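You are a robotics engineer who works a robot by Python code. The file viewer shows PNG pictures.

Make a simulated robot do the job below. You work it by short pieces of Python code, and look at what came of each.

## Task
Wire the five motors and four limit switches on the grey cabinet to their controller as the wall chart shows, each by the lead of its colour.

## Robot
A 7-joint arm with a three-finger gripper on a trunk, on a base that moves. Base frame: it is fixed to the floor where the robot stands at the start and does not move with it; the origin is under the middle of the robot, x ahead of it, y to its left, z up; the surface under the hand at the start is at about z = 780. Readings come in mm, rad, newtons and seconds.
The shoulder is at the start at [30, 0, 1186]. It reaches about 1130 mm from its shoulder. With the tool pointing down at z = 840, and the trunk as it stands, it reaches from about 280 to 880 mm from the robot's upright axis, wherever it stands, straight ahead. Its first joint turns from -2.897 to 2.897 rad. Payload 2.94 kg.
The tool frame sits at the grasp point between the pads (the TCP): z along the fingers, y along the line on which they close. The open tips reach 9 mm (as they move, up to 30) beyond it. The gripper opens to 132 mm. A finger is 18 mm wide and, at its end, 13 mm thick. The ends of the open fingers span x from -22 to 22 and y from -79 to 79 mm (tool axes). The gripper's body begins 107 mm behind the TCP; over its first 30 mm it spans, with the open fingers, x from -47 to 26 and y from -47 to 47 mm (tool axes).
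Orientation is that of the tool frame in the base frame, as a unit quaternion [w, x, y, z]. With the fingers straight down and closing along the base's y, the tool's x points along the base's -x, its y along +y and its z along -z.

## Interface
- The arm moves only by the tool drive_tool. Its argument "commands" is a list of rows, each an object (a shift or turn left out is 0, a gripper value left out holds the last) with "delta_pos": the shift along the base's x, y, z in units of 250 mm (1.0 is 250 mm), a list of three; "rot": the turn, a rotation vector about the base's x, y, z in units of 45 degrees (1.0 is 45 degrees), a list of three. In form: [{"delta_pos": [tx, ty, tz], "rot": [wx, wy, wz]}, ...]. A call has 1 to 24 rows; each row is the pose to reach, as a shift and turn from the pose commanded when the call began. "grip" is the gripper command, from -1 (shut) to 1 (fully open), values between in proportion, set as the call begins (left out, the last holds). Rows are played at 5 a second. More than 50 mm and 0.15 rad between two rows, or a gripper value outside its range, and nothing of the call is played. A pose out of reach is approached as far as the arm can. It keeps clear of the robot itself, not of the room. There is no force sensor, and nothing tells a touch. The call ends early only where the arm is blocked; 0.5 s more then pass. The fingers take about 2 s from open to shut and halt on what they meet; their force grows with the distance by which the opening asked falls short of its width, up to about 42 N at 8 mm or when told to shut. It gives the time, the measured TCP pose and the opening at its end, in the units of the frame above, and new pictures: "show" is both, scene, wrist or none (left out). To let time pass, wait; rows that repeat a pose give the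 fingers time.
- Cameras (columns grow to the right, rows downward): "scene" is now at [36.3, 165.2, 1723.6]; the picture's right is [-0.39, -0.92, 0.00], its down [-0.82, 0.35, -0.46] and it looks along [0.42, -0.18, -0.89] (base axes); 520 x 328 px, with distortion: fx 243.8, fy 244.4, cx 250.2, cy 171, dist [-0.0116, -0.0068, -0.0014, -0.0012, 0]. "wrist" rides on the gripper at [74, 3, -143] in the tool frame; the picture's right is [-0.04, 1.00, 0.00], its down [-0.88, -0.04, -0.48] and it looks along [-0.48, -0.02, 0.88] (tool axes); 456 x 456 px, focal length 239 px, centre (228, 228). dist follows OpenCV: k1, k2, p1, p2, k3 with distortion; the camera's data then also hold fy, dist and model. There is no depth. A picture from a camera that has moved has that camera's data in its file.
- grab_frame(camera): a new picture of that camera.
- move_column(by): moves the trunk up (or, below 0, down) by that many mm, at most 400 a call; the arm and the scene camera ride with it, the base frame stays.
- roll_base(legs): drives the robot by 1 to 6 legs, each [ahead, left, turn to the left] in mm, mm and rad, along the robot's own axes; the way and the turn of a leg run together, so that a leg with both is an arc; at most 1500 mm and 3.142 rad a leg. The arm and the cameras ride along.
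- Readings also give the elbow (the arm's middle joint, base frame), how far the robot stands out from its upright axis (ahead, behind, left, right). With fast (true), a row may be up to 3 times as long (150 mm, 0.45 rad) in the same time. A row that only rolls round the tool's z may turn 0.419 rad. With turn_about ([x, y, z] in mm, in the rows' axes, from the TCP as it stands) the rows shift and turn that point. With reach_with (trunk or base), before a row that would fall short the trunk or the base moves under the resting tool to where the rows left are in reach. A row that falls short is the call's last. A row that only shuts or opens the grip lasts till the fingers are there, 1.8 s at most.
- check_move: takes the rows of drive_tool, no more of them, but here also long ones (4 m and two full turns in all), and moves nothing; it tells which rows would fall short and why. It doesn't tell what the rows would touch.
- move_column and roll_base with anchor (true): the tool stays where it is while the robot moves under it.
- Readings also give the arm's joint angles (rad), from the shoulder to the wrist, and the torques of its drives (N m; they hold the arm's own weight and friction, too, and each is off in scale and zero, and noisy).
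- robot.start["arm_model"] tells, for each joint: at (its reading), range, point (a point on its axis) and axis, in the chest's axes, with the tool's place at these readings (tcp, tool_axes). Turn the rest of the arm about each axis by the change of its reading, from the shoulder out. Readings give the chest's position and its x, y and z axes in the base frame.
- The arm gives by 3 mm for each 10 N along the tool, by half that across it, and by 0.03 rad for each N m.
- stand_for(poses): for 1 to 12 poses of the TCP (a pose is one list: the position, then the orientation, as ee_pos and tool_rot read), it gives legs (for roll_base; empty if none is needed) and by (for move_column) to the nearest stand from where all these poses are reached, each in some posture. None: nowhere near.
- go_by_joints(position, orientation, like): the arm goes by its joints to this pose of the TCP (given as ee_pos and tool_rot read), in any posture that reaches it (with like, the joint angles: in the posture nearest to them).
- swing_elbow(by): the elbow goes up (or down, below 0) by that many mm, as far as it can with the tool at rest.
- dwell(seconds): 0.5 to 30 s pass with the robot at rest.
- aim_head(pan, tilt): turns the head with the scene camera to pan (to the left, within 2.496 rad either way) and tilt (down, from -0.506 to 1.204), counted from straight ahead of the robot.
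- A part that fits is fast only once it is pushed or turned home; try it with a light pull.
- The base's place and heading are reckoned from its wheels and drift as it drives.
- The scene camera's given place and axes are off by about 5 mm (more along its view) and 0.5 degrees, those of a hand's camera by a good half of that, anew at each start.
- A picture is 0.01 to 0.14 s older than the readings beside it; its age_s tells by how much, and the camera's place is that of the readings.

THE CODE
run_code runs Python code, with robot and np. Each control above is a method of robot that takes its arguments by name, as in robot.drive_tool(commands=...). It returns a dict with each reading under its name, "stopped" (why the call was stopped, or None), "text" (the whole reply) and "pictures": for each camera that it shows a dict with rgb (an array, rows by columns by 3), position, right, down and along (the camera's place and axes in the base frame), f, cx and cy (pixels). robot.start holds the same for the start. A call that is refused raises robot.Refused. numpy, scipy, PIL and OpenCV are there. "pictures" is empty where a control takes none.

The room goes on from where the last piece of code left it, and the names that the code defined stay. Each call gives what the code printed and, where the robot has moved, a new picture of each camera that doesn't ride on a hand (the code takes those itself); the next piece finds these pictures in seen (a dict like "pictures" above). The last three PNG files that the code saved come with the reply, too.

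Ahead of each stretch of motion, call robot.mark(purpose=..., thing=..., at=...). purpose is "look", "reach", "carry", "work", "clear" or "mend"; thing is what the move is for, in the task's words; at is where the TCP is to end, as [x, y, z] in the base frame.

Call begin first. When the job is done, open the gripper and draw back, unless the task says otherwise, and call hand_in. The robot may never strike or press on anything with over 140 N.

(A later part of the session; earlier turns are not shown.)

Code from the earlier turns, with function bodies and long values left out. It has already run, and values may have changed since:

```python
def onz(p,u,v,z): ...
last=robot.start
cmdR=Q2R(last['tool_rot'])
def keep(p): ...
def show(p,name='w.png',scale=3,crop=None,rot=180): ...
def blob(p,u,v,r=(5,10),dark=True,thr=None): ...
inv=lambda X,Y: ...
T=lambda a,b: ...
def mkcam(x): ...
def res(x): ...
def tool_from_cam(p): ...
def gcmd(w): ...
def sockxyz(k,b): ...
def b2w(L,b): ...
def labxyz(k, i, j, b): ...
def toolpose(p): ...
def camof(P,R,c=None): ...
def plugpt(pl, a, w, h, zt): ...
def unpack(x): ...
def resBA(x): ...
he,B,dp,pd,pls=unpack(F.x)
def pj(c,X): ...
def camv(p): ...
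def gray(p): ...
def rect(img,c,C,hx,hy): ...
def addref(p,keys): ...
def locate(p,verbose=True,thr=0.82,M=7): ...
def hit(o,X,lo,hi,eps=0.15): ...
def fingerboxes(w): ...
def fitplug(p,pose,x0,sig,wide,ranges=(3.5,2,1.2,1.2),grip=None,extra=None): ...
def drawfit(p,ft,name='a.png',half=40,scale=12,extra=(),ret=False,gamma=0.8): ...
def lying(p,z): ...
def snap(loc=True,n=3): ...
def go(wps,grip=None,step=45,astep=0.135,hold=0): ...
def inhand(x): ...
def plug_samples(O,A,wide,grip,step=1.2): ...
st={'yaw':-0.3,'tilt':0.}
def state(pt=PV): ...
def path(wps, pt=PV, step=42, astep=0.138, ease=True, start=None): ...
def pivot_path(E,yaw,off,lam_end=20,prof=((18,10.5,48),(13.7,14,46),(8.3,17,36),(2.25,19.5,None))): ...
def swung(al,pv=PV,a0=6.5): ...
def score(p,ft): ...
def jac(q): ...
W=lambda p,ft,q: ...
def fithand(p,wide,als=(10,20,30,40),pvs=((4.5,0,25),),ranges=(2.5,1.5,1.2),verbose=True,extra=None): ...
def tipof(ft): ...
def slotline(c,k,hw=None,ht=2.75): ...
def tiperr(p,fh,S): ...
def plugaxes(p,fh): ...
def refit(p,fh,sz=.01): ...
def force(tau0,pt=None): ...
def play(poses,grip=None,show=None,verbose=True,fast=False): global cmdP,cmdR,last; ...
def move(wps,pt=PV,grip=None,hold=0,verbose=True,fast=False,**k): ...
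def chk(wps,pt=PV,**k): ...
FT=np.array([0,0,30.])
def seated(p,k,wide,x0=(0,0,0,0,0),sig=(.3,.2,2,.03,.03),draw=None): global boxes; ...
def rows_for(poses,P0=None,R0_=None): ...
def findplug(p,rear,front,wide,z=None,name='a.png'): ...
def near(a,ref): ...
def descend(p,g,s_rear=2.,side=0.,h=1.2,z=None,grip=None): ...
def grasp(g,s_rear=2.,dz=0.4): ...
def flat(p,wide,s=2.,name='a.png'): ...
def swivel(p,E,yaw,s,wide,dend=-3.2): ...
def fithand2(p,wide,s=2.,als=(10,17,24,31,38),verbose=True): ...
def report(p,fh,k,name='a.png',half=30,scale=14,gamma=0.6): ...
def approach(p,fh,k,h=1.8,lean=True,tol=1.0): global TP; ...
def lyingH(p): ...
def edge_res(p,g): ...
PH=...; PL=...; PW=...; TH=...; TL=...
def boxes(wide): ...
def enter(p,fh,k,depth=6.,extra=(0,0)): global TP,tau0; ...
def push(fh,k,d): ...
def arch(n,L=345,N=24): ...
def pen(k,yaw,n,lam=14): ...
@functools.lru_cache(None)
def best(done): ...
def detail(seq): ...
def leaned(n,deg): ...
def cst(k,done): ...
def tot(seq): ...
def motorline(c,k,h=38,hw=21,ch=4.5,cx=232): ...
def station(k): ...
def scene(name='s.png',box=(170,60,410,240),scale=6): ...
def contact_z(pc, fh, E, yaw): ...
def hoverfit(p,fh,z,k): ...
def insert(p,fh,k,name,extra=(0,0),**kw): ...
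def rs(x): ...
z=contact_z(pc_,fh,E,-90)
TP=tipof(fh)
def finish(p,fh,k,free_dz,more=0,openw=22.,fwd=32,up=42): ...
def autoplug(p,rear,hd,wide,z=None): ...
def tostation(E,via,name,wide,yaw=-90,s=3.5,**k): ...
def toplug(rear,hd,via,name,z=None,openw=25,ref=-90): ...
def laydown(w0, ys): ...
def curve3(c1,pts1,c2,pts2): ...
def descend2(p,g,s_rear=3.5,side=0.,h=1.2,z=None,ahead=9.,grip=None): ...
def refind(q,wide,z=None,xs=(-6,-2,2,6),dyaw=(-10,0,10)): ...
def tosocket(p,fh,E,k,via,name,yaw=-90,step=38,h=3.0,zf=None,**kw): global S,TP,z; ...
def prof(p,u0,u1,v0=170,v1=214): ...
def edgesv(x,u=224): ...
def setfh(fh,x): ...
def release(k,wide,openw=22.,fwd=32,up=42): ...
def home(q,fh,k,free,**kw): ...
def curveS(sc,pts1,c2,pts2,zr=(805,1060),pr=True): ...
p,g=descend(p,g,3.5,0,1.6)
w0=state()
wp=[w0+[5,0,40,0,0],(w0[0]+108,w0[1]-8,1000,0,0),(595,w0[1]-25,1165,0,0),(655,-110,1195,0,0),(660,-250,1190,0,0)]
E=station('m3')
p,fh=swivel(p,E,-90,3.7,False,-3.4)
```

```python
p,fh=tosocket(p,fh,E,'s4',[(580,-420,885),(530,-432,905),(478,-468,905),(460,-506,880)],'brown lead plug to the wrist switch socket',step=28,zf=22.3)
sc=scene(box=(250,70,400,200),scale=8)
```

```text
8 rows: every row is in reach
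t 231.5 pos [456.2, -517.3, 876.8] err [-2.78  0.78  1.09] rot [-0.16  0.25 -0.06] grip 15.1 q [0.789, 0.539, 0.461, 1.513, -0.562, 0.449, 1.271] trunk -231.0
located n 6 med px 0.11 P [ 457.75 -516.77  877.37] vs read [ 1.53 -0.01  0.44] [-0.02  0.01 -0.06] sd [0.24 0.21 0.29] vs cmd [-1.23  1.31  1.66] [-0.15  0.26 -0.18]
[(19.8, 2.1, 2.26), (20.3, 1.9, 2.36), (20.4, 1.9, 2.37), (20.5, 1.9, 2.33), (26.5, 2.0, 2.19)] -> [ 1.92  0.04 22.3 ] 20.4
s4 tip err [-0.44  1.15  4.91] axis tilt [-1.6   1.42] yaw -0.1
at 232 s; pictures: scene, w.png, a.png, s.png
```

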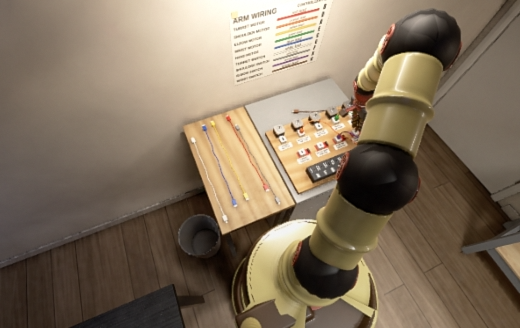

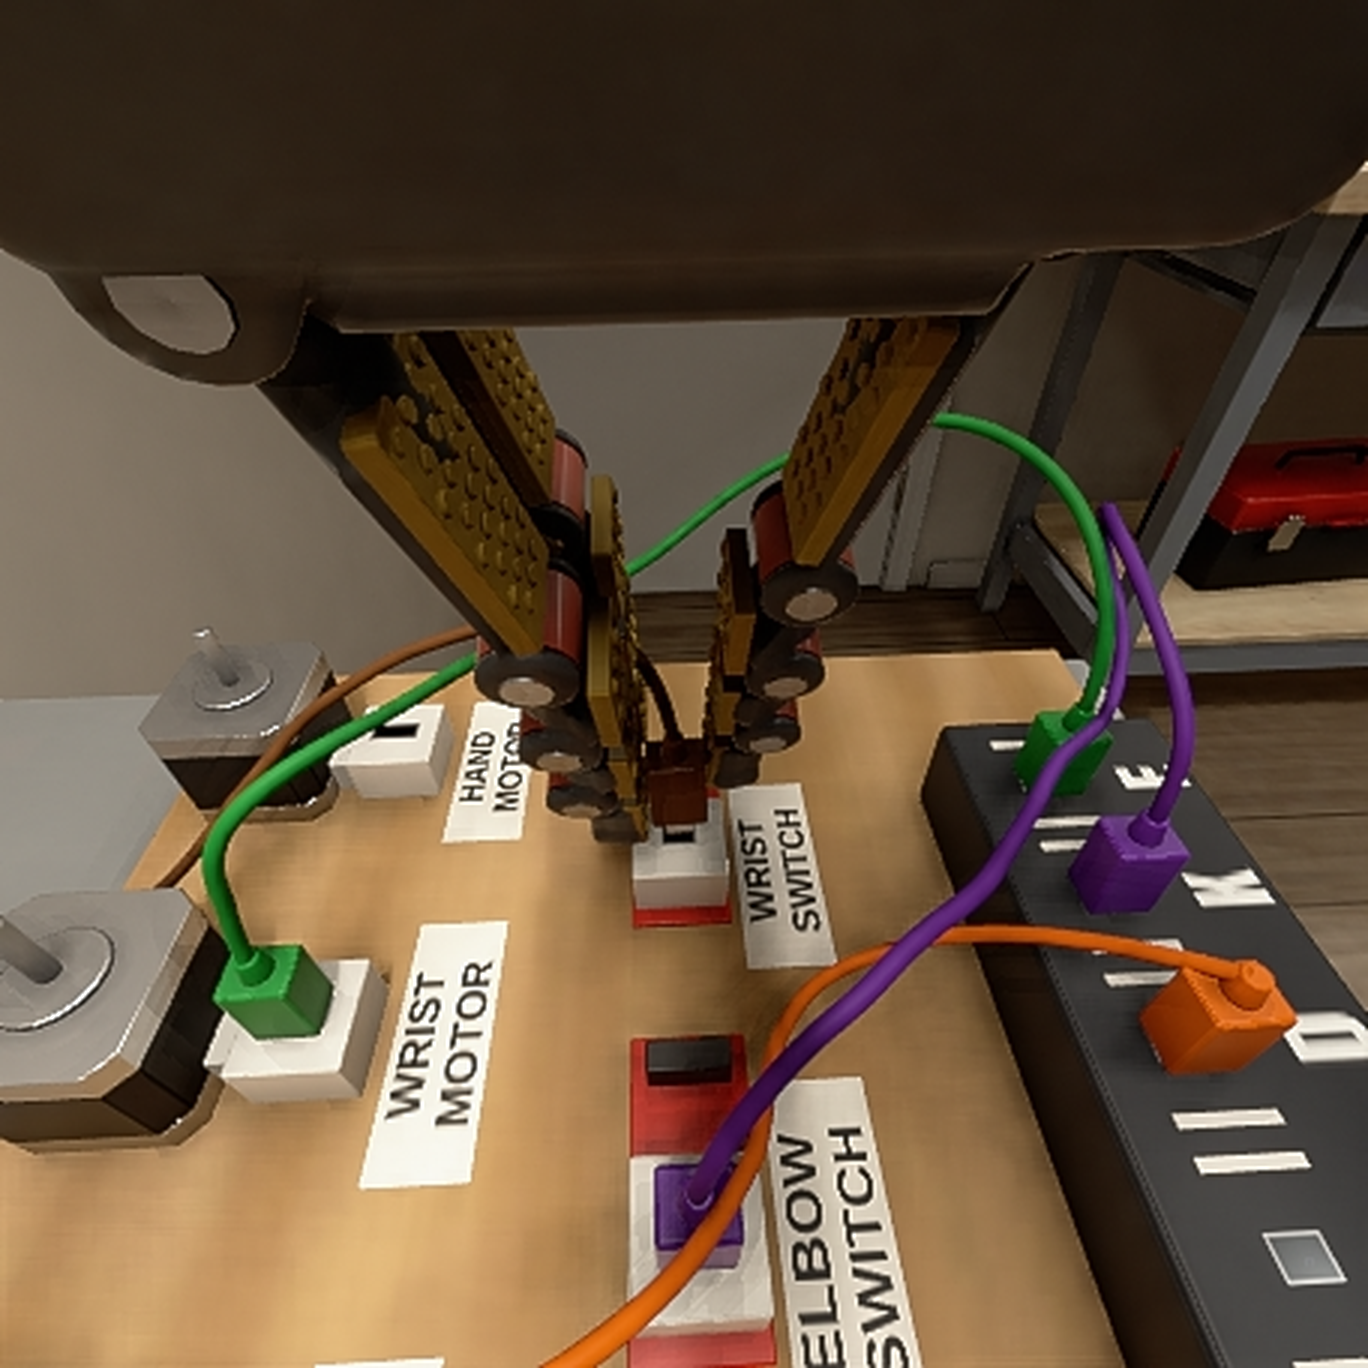

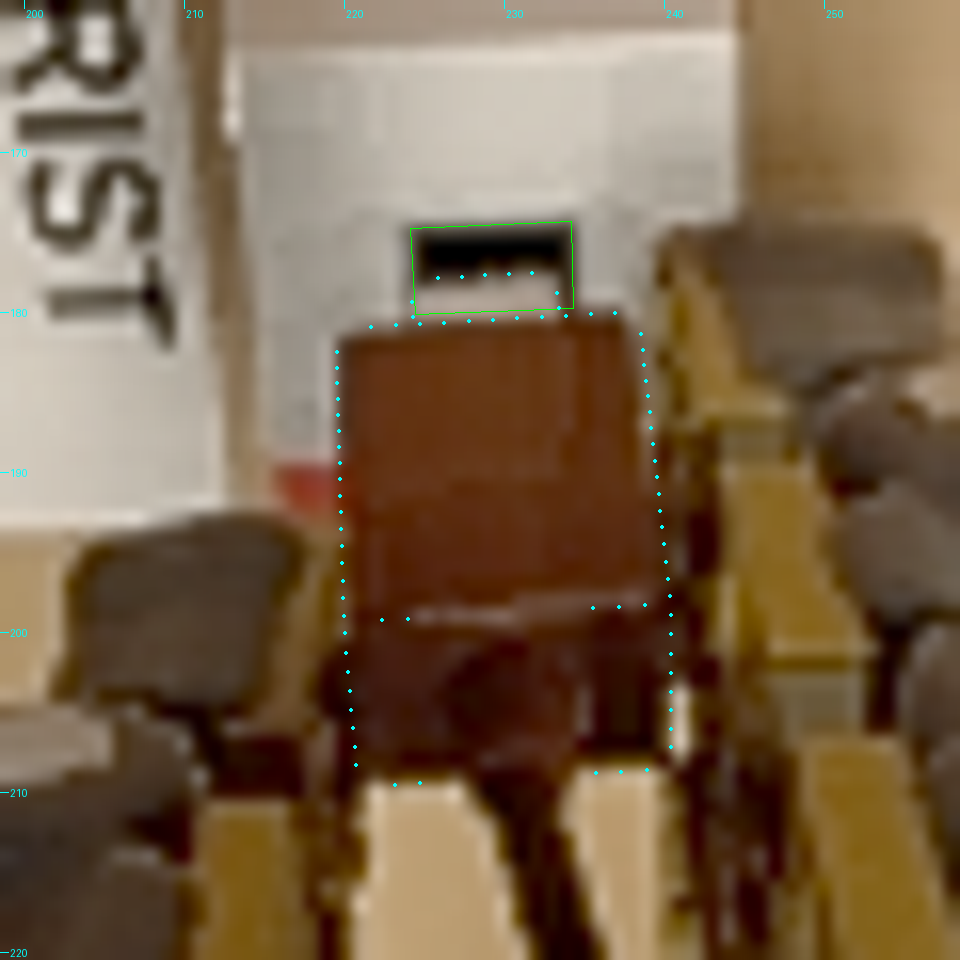

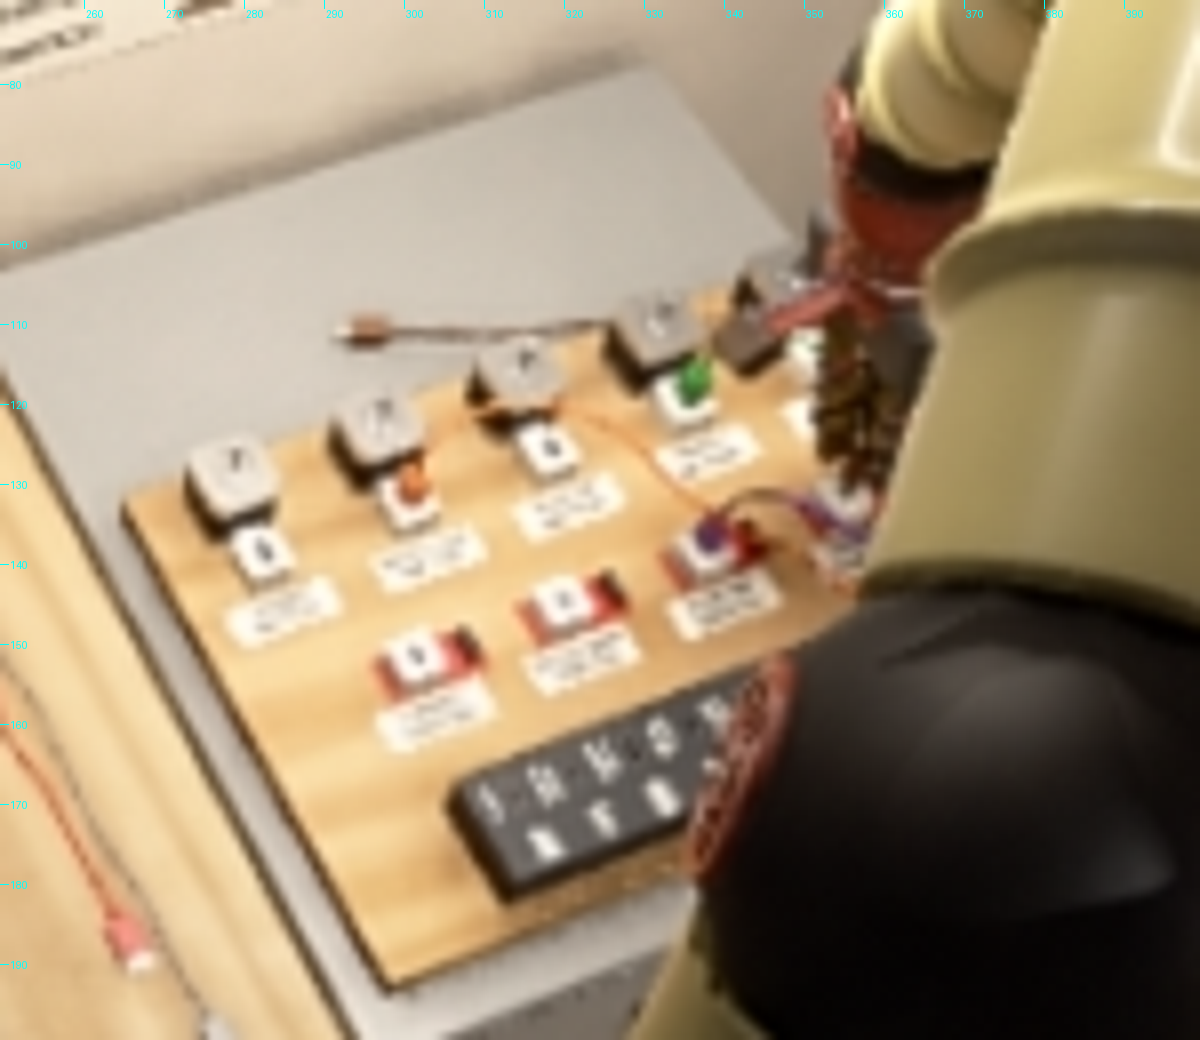

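```python
p=approach(p,fh,'s4',h=1.7); fh2=hoverfit(p,fh,z,'s4');report(p,fh,'s4',scale=16)
```

```text
t 233.0 pos [457.7, -517.2, 874.5] err [-1.71  0.76  2.13] rot [ 0.11 -0.25 -0.14] grip 15.1 q [0.785, 0.531, 0.483, 1.511, -0.621, 0.428, 1.333] trunk -231.0
located n 5 med px 0.11 P [ 458.37 -517.23  874.26] vs read [ 0.88 -0.11  0.1 ] [ 0.    0.01 -0.02] sd [0.27 0.27 0.31] vs cmd [-1.04  0.73  1.9 ] [ 0.11 -0.22 -0.21]
[(19.4, 2.2, 2.16), (19.8, 2.1, 2.12), (20.1, 2.0, 2.2), (20.1, 1.9, 2.18), (25.5, 1.9, 1.97)] -> [ 1.97  0.03 22.3 ] 20.1
s4 tip err [ 0.74 -0.43  1.89] axis tilt [-0.86 -0.01] yaw -0.3
s4 tip err [ 0.61 -0.34  1.91] axis tilt [-1.12  0.26] yaw -0.1
at 233 s; pictures: scene, a.png
```

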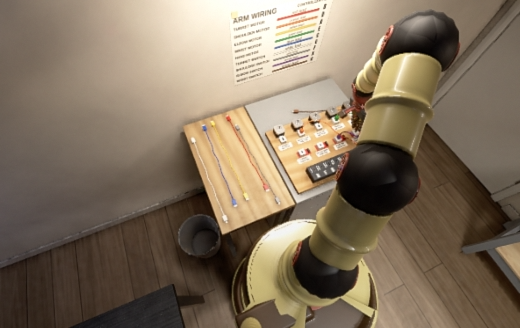

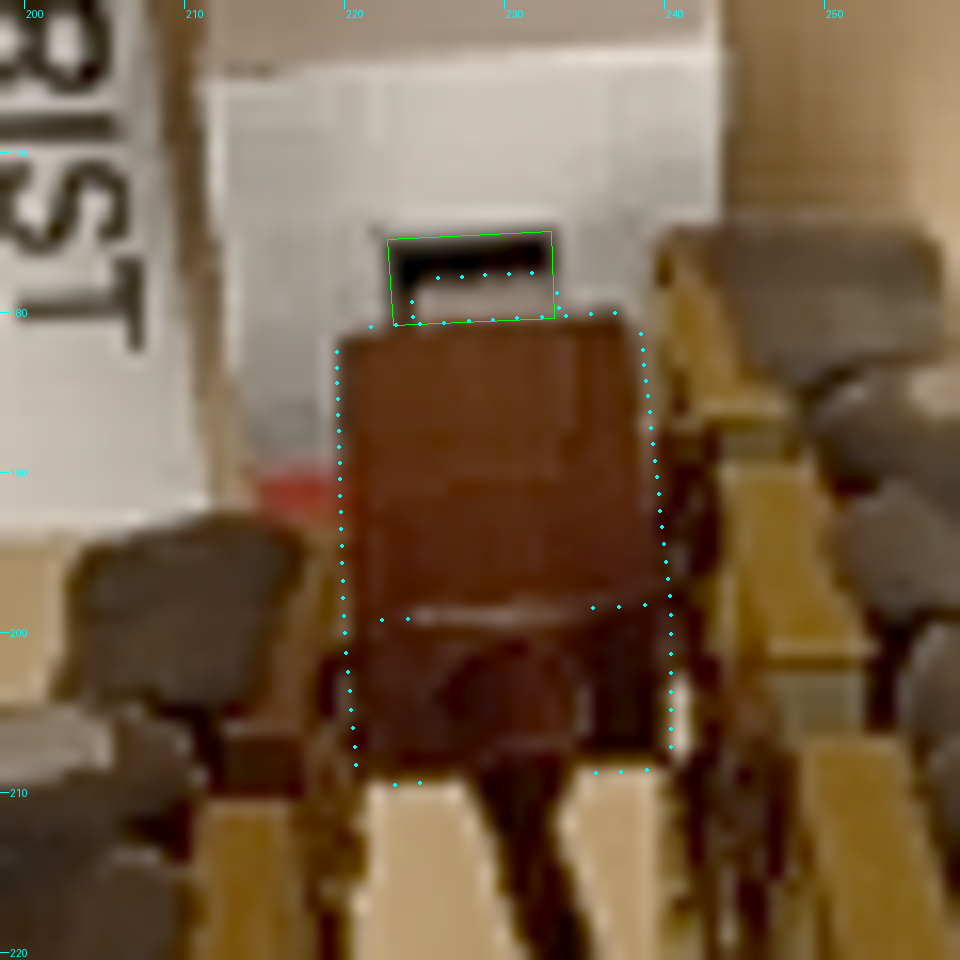

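```python
p,ok=insert(p,fh,'s4','brown lead plug into the wrist switch socket',extra=(0,0.1),fwd=26,up=48);print(ok);sc=scene(box=(250,70,400,200),scale=8)
```

```text
located n 3 med px 0.04 P [ 457.8  -516.89  870.27] vs read [0.02 0.16 0.47] [ 0.    0.01 -0.02] sd [0.31 0.33 0.46] vs cmd [-1.    0.63  6.32] [-0.   -0.16 -0.18]
s4 tip err [-0.01 -0.1  -2.07] axis tilt [-1.19  0.15] yaw -0.1
F [-1.03  1.01  7.29]
located n 4 med px 0.05 P [ 457.68 -516.59  865.34] vs read [ 1.38 -0.73  0.36] [-0.01 -0.02 -0.03] sd [0.23 0.18 0.18] vs cmd [-1.12  0.93 12.07] [-0.23 -0.45 -0.25]
s4 tip err [ 0.12 -0.   -6.98] axis tilt [-0.9  -0.08] yaw -0.2
F [-2.92  2.87 20.64]
located n 4 med px 0.10 P [ 457.98 -516.64  865.34] vs read [ 1.53 -0.29  0.74] [-0.02 -0.07  0.  ] sd [0.24 0.21 0.25] vs cmd [-0.82  0.88  0.4 ] [-0.14 -0.07 -0.15]
s4 tip err [ 0.1   0.03 -6.98] axis tilt [-1.27  0.01] yaw -0.1
F [ 1.73  0.66 -5.19]
t 239.0 pos [457.1, -483.5, 915.3] err [-1.64  0.02  2.86] rot [0.02 0.03 0.06] grip 21.9 q [0.742, 0.422, 0.49, 1.587, -0.597, 0.469, 1.342] trunk -231.0
located n 9 med px 0.05 P [ 458.18 -483.56  914.78] vs read [ 0.9   0.03 -0.01] [-0.03  0.02 -0.04] sd [0.27 0.26 0.42] vs cmd [-0.56 -0.04  2.33] [ 0.04  0.07 -0.11]
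s4 seat offset [0.01 0.   0.26] tilt [ 0.36 -0.36] sd [0.18 0.2  0.42] rms 0.17
True
at 239 s; pictures: scene, b.png, w.png, s.png
```

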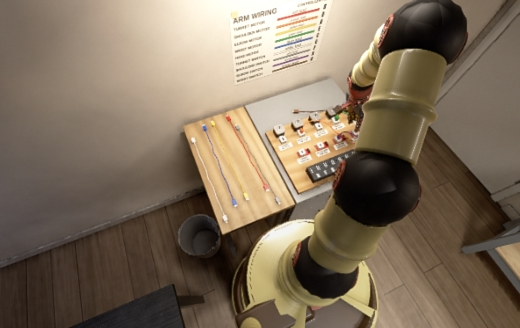

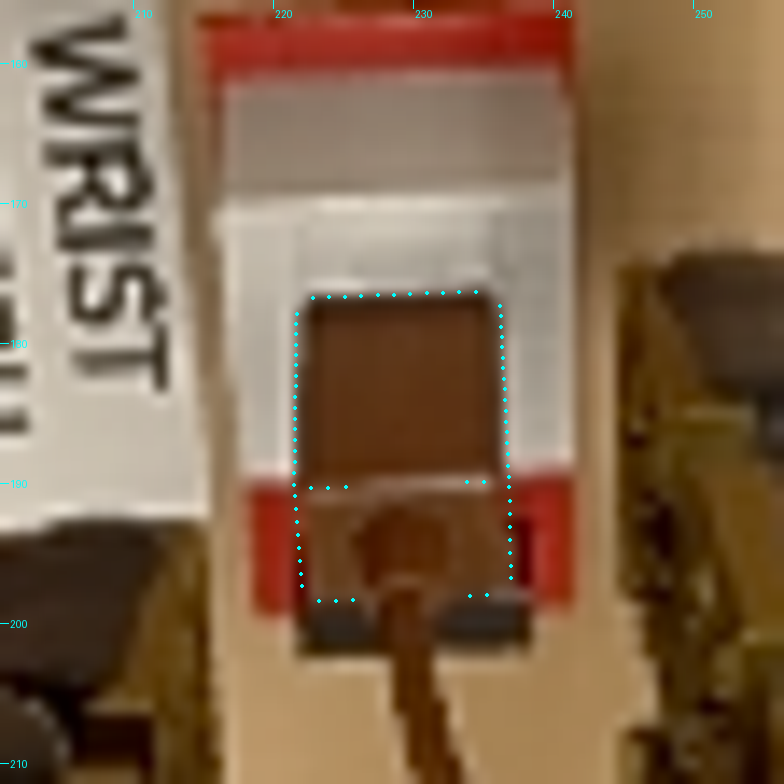

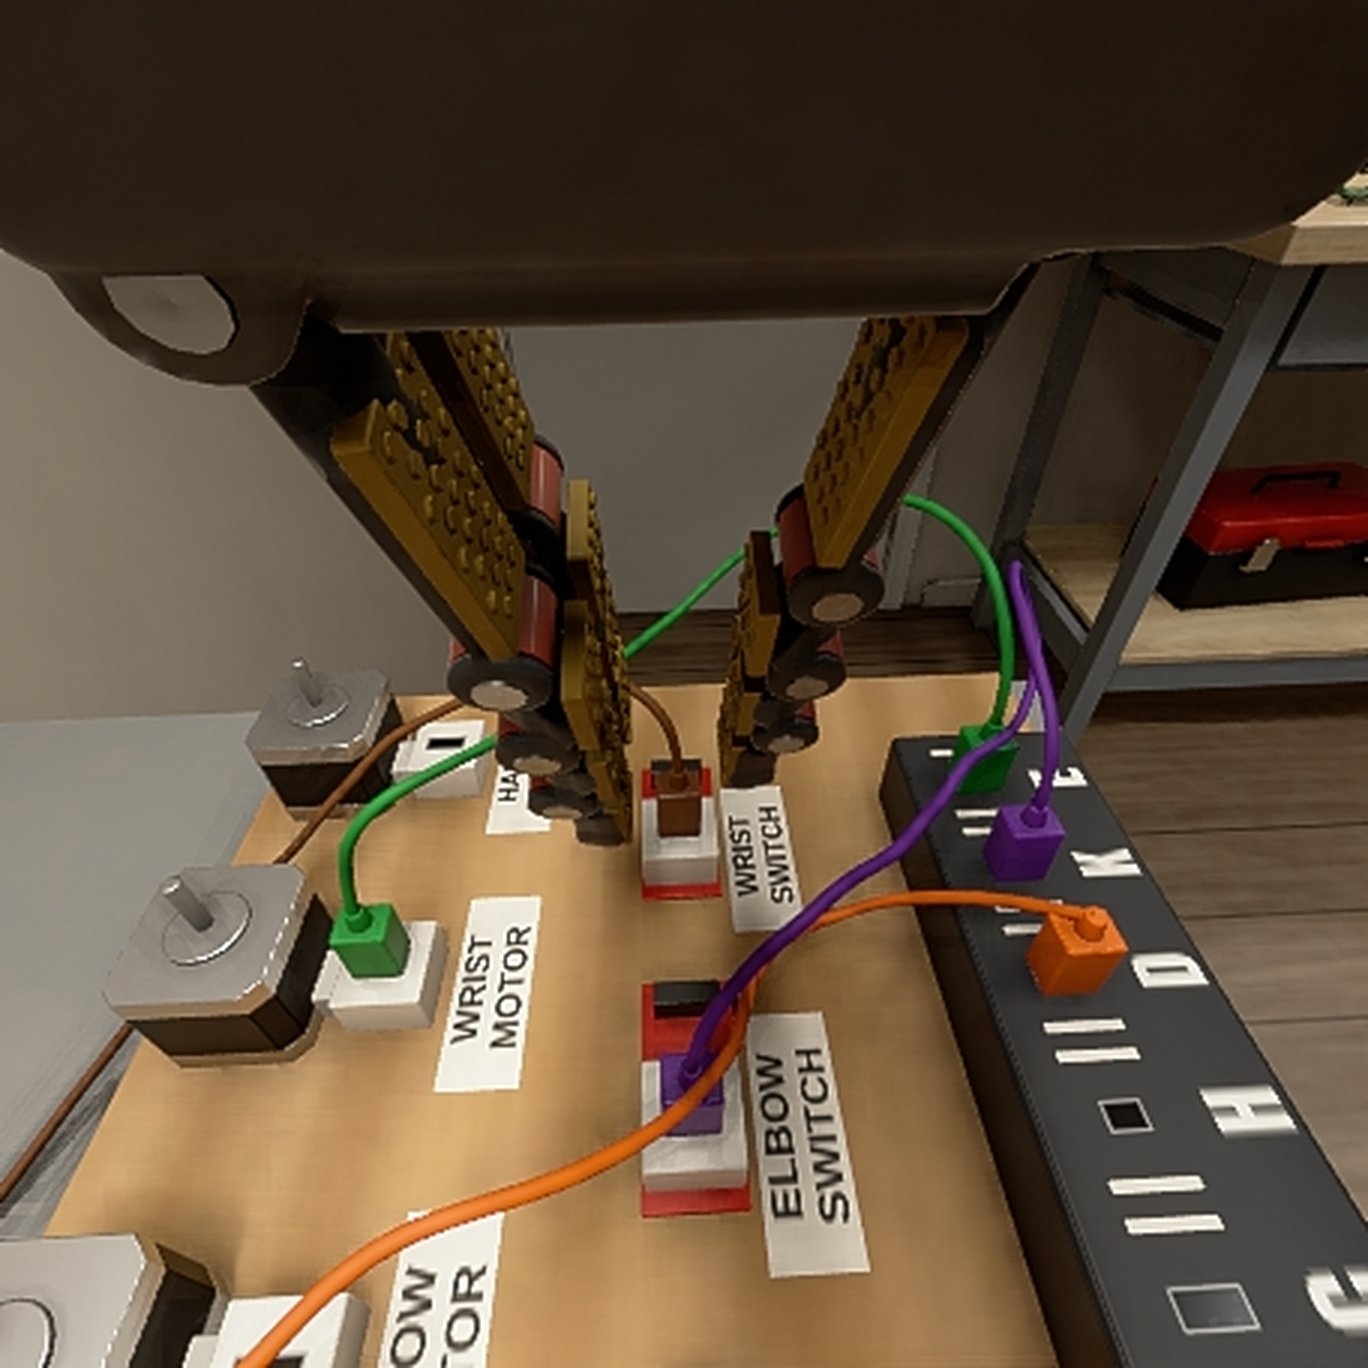

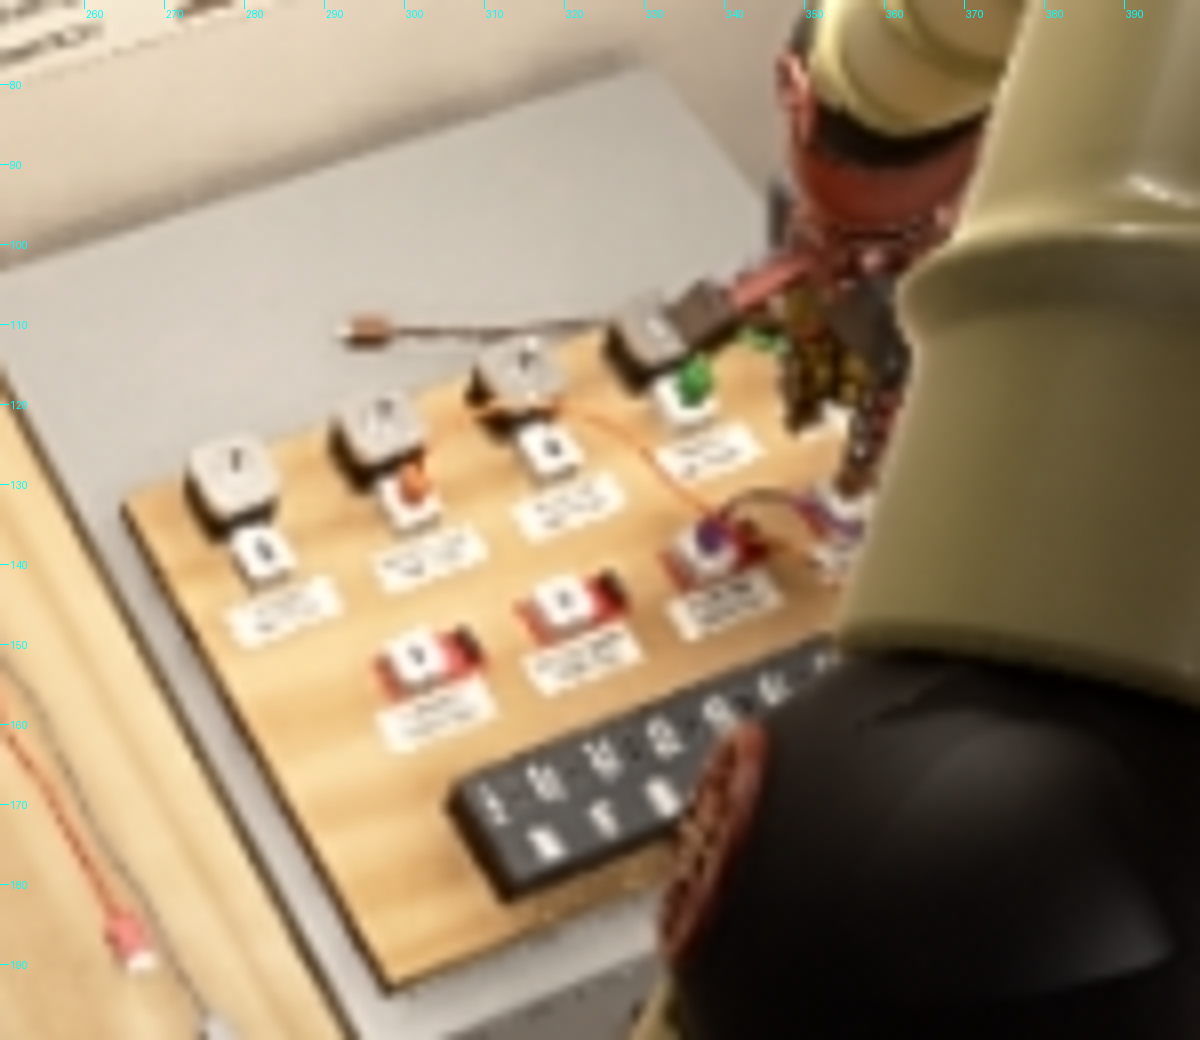

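```python
r=onz(sc,297.9,110.7,787);f=onz(sc,291.3,111,787);hd=np.degrees(np.arctan2(*(f-r)[1::-1]));print(r,f,hd)
w0=state(FT);print(w0)
p=toplug(r,hd,[(470,-462,915,-92,16),(550,-415,920,-98,8),(640,-380,895,-108,1)],'second plug of the brown lead')
g=autoplug(p,r,hd,False)
```

```text
[ 682.23 -364.44  787.  ] [ 693.07 -334.04  787.  ] 70.37509194505398
[ 458.76 -493.89  884.29  -89.9    20.22]
10 rows: every row is in reach
t 241.5 pos [681.1, -367.9, 844.7] err [-1.45 -0.17  1.5 ] rot [ 0.12  0.23 -0.01] grip 25.2 q [0.517, 0.902, 0.281, 1.084, 0.0, 0.871, 1.398] trunk -231.0
located n 1 med px 0.05 P [ 680.26 -368.15  844.76] vs read [-0.27  0.24  0.14] [-0.    0.01 -0.02] sd [1.22 1.08 1.01] vs cmd [-2.29 -0.42  1.56] [ 0.11  0.19 -0.07]
plug rear [ 681.07 -359.87] heading 68.2 dz 0.4 rms 0.35 84
at 241 s; pictures: scene, w.png, a.png
```

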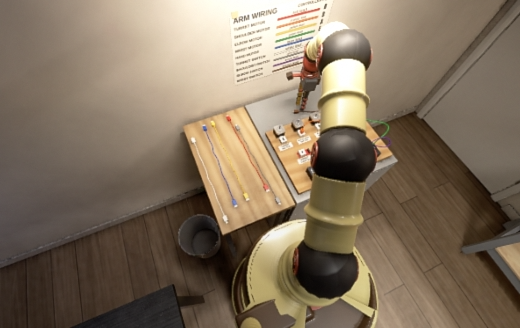

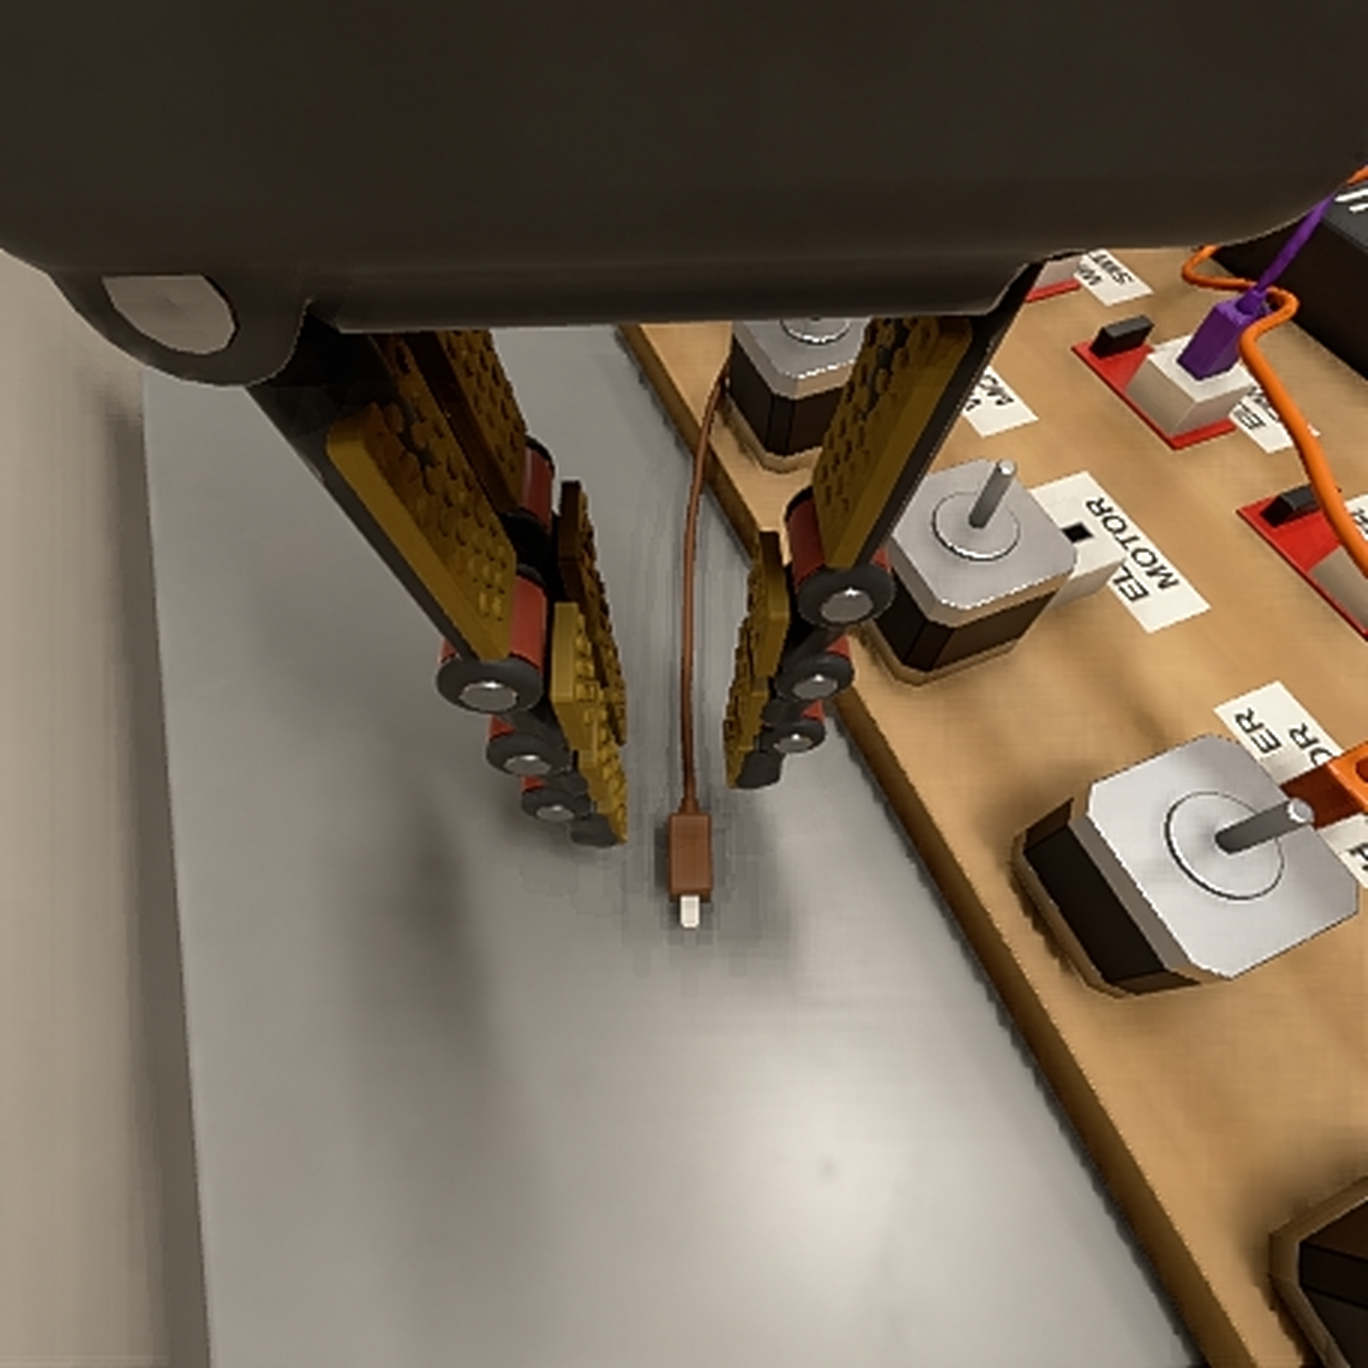

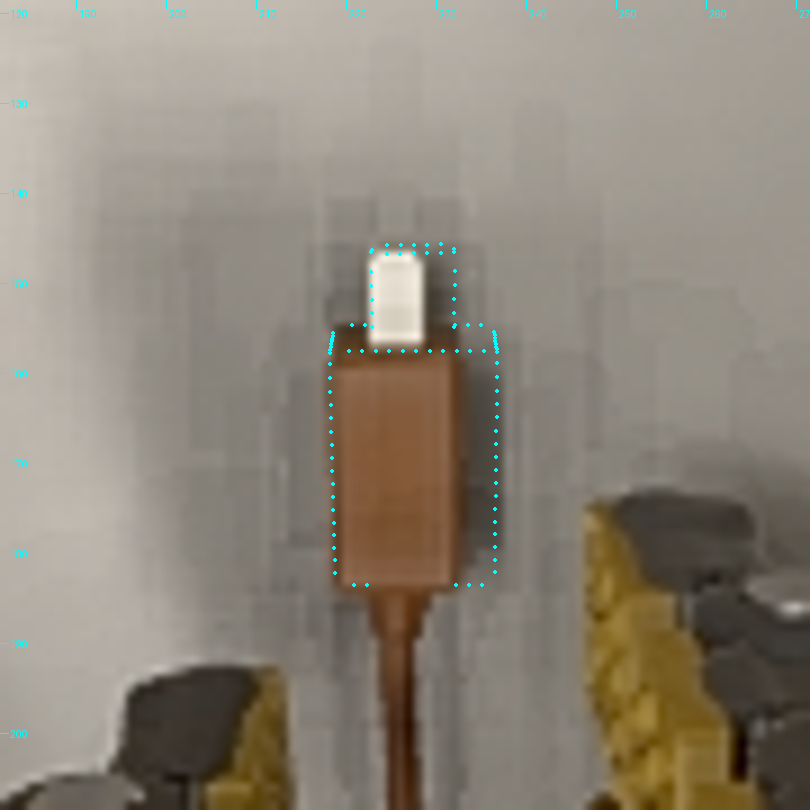

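```python
PW0,PH0,TH0=PW,PH,TH
SIDE=False;GW=15.;TWs=None
def setmode(side,wide):
    global PW,PH,TH,SIDE,GW,TWs
    SIDE=side;tw=12.6 if wide else 7.4
    PW,PH,TH,TWs=(PH0,PW0,tw,TH0) if side else (PW0,PH0,TH0,tw);GW=PW
def boxes(wide):
    tw=TH0 if SIDE else (12.6 if wide else 7.4)
    return [(np.array([0,-PW/2,-PH/2]),np.array([PL,PW/2,PH/2])),(np.array([PL,-tw/2,-TH/2]),np.array([PL+TL,tw/2,TH/2]))]
_fb=fingerboxes
def fingerboxes(w): return _fb(GW if w==15 else w)
def plugaxes(p,fh):
    A=p['Rv'].as_matrix()@fh['A'];j=2 if SIDE else 1
    return 'axis tilt x,y deg',np.degrees(A[:2,0]),'w yaw',np.degrees(np.arctan(A[1,j]/A[0,j]))-np.degrees(B[3])
def approach(p,fh,k,h=1.8,lean=True,tol=1.0):
    global TP
    TP=tipof(fh);S=sockxyz(k,B);e=tiperr(p,fh,S);ax=plugaxes(p,fh);w0=state(TP)
    b=np.array([np.cos(np.radians(st['yaw'])),np.sin(np.radians(st['yaw']))]);tl=-ax[1]@b
    dl=tl if lean and abs(tl)>tol else 0
    dy=-ax[3] if abs(ax[3])>0.6 else 0
    t=np.r_[w0[:3]-e+[0,0,h],w0[3]+dy,w0[4]+dl]
    move([t+[0,0,(w0[2]-t[2])*.45,0,0],t],pt=TP,step=5,astep=.04,ease=False)
    return snap()
_seated=seated
def seated(p,k,wide,**kw):
    s_=SIDE;setmode(False,wide)
    try: return _seated(p,k,wide,**kw)
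    finally: setmode(s_,wide)
def grasp(g,s_rear=2.,dz=0.4):
    d=cmdR.apply([np.clip(g['O'][0]-s_rear,-3,3)*(abs(g['O'][0]-s_rear)>.7),g['O'][1],0])+[0,0,dz]
    move([state(FT)+np.r_[d,0,0]],pt=FT,grip=gcmd(GW-4.5),hold=4)
setmode(True,False)
g=findplug(p,(690,815),(690,892),False)
```

```text
plug rear [ 679.08 -358.82] heading 67.2 dz -0.0 rms 0.28
at 241 s; pictures: a.png
```

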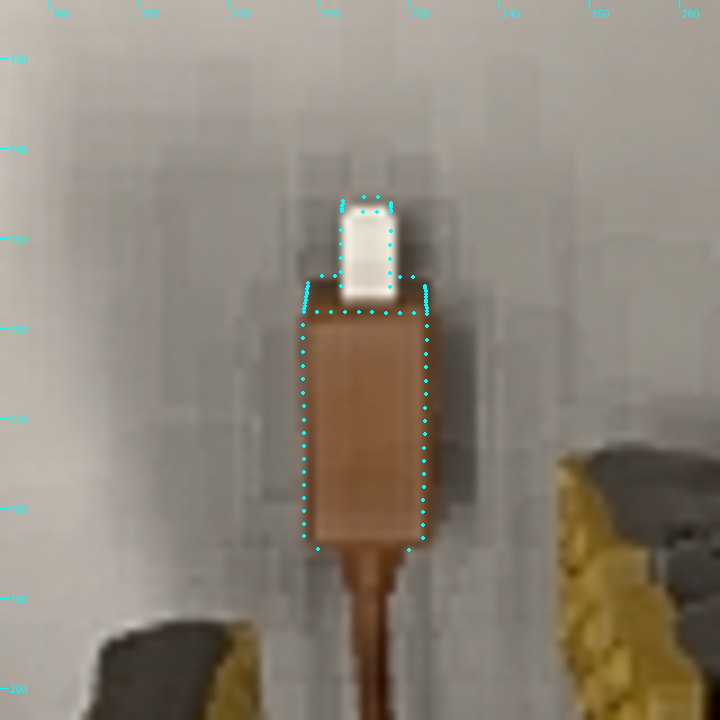

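```python
p,g=descend(p,g,3.5,0,3.2,grip=gcmd(21))
assert g['rms']<.45 and abs(g['O'][0]-3.5)<3
grasp(g,3.5);assert 9.5<last['grip_width']<12
E=station('m3');w0=state()
p,fh=tostation(E,[w0+[-5,-14,38,0,0],(658,-410,895,-106,14),(615,-434,915,-96,36)],'second plug of the brown lead',False,step=30)
```

```text
t 242.5 pos [677.9, -363.2, 815.3] err [-2.22 -1.52  2.46] rot [-0.03 -0.16 -0.01] grip 20.6 q [0.511, 0.927, 0.302, 1.084, 0.002, 0.82, 1.456] trunk -231.0
no board patches; P [ 677.78 -362.79  815.09] vs cmd [-2.34 -1.1   2.25]
in tool [ 3.91 -0.84 26.27] yaw err 0.1 rms 0.27 tip height 3.9 [-0.66, -40.03, -25.29, -9.8, 0.03, 0.06, -0.1]
t 244.3 pos [678.0, -361.8, 815.3] err [-1.34 -0.45  2.06] rot [ 0.    0.   -0.01] grip 11.8 q [0.513, 0.923, 0.302, 1.089, 0.002, 0.82, 1.454] trunk -231.0
10 rows: every row is in reach
t 247.6 pos [586.2, -420.4, 874.4] err [-4.32  0.92  2.46] rot [-0.09  0.03  0.07] grip 11.8 q [0.38, 0.599, 0.646, 1.372, -1.44, 0.77, 2.417] trunk -231.0
located n 2 med px 0.11 P [ 587.57 -420.76  874.37] vs read [ 1.24 -0.29 -0.19] [-0.01 -0.04 -0.02] sd [0.33 0.69 0.57] vs cmd [-2.95  0.56  2.43] [-0.04 -0.03  0.08]
in hand [ 4.68  0.07 24.62] 90.6 rms 0.39
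pivot at [ -1.42 -26.46  11.44]
at 248 s; pictures: scene, b.png, w.png, a.png
```

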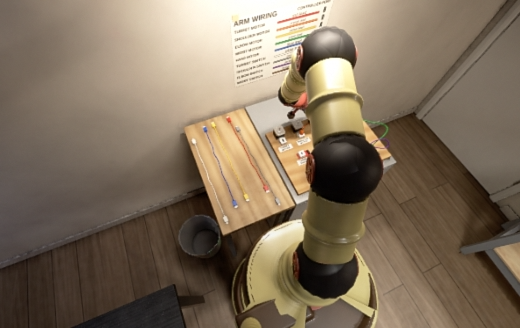

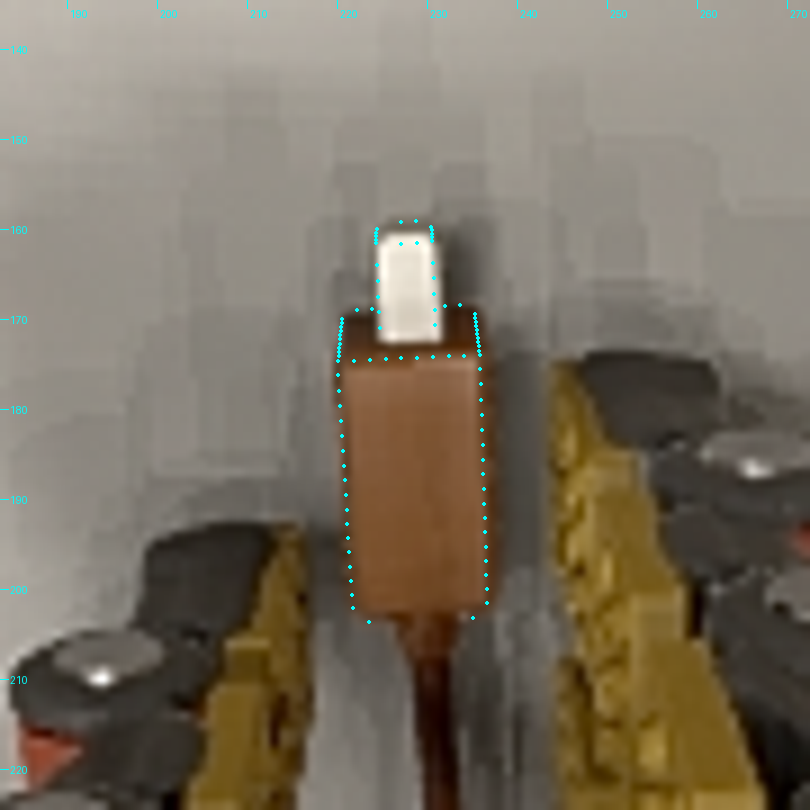

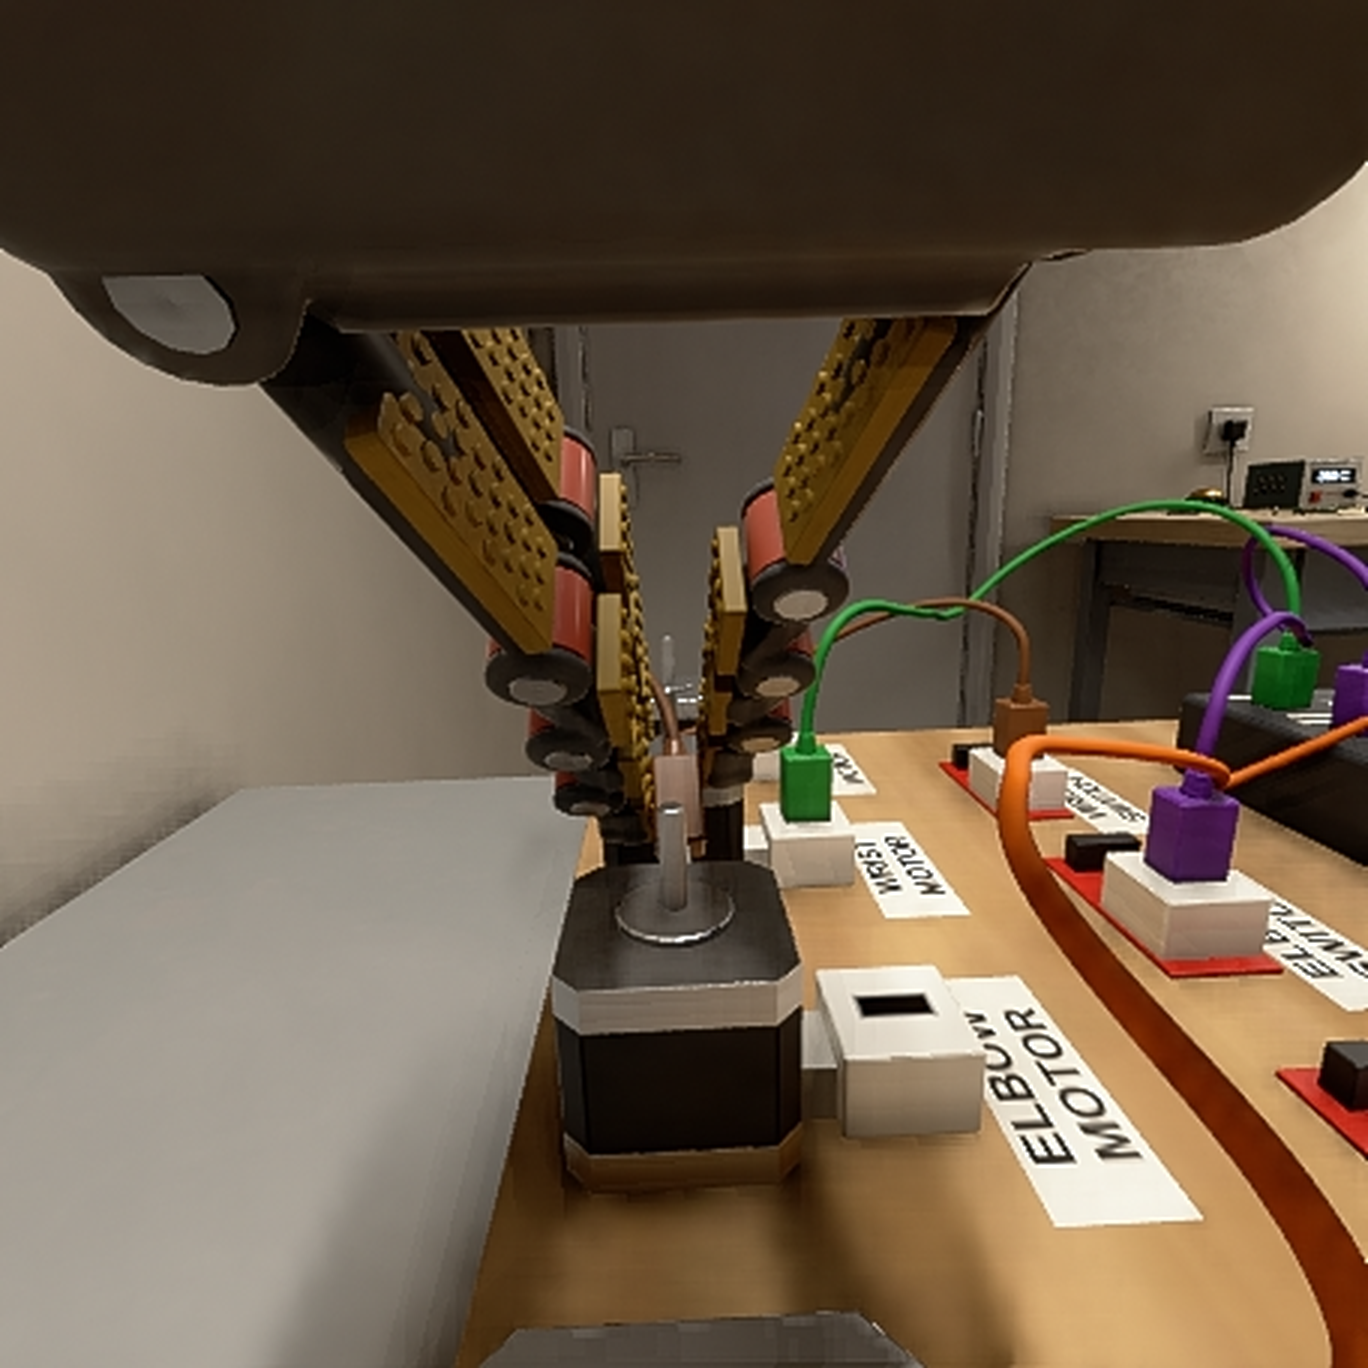

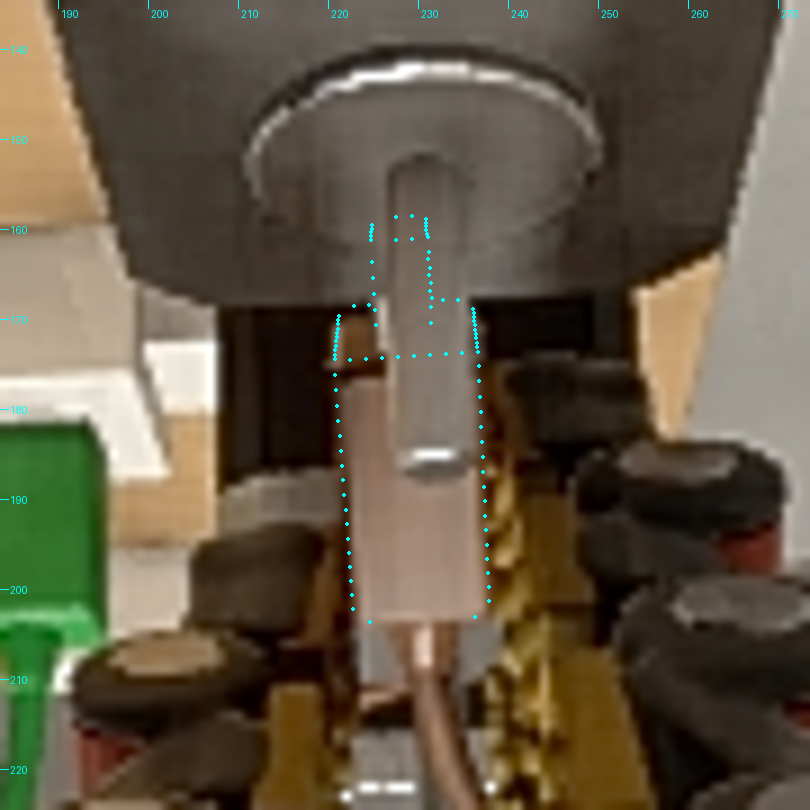

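```python
robot.mark(purpose='work',thing='brown lead plug (swivel upright in the fingers)',at=list(E+[0,5,45]))
p,fh=swivel(p,E,-90,4.1,False,-2.0);prof(p,224,226,172,216);print(edgesv(fh['x']))
```

```text
t 250.3 pos [589.8, -408.7, 888.0] err [ 0.78 -4.16  2.52] rot [-0.86 -0.15  0.11] grip 11.8 q [0.51, 0.637, 0.372, 1.466, -0.618, 0.565, 1.571] trunk -241.0
located n 2 med px 0.04 P [ 588.44 -408.27  888.56] vs read [-0.25 -0.33  0.26] [ 0.    0.   -0.02] sd [0.33 0.56 0.98] vs cmd [-0.58 -3.73  3.08] [-0.82 -0.12  0.03]
in hand [ 1.36 -0.01 22.21] alpha 35.3 rms 0.24 [0.33 0.36 0.24 0.53]
tongue top root/tip (back,up) [(np.float64(-2.5), np.float64(5.5)), (np.float64(-4.4), np.float64(-1.9))]
172 [68 61 54] | 173 [70 64 57] | 174 [67 62 56] | 175 [65 61 55] | 176 [74 69 64] | 177 [87 80 76] | 178 [20 11  6] | 179 [16  3  0] | 180 [20  4  1] | 181 [22  6  2] | 182 [22  6  2] | 183 [23  6  1] | 184 [24  6  1] | 185 [24  7  1] | 186 [26  7  1] | 187 [28  9  2] | 188 [29  9  2] | 189 [29  9  3] | 190 [29  9  3] | 191 [28  9  4] | 192 [23  6  1] | 193 [22  6  2] | 194 [19  5  1] | 195 [18  4  1] | 196 [18  3  1] | 197 [18  3  0] | 198 [23  6  0] | 199 [67 46 35] | 200 [43 17  4] | 201 [46 16  3] | 202 [46 16  3] | 203 [47 17  4] | 204 [47 17  5] | 205 [48 18  6] | 206 [51 21  8] | 207 [53 23  8] | 208 [54 23  7] | 209 [54 24  8] | 210 [53 27 14] | 211 [25  7  1] | 212 [16  3  0] | 213 [44 31 18] | 214 [106  89  73] | 215 [97 78 60] | 
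[170.76 175.51 199.94 210.54]
at 250 s; pictures: scene, a.png
```

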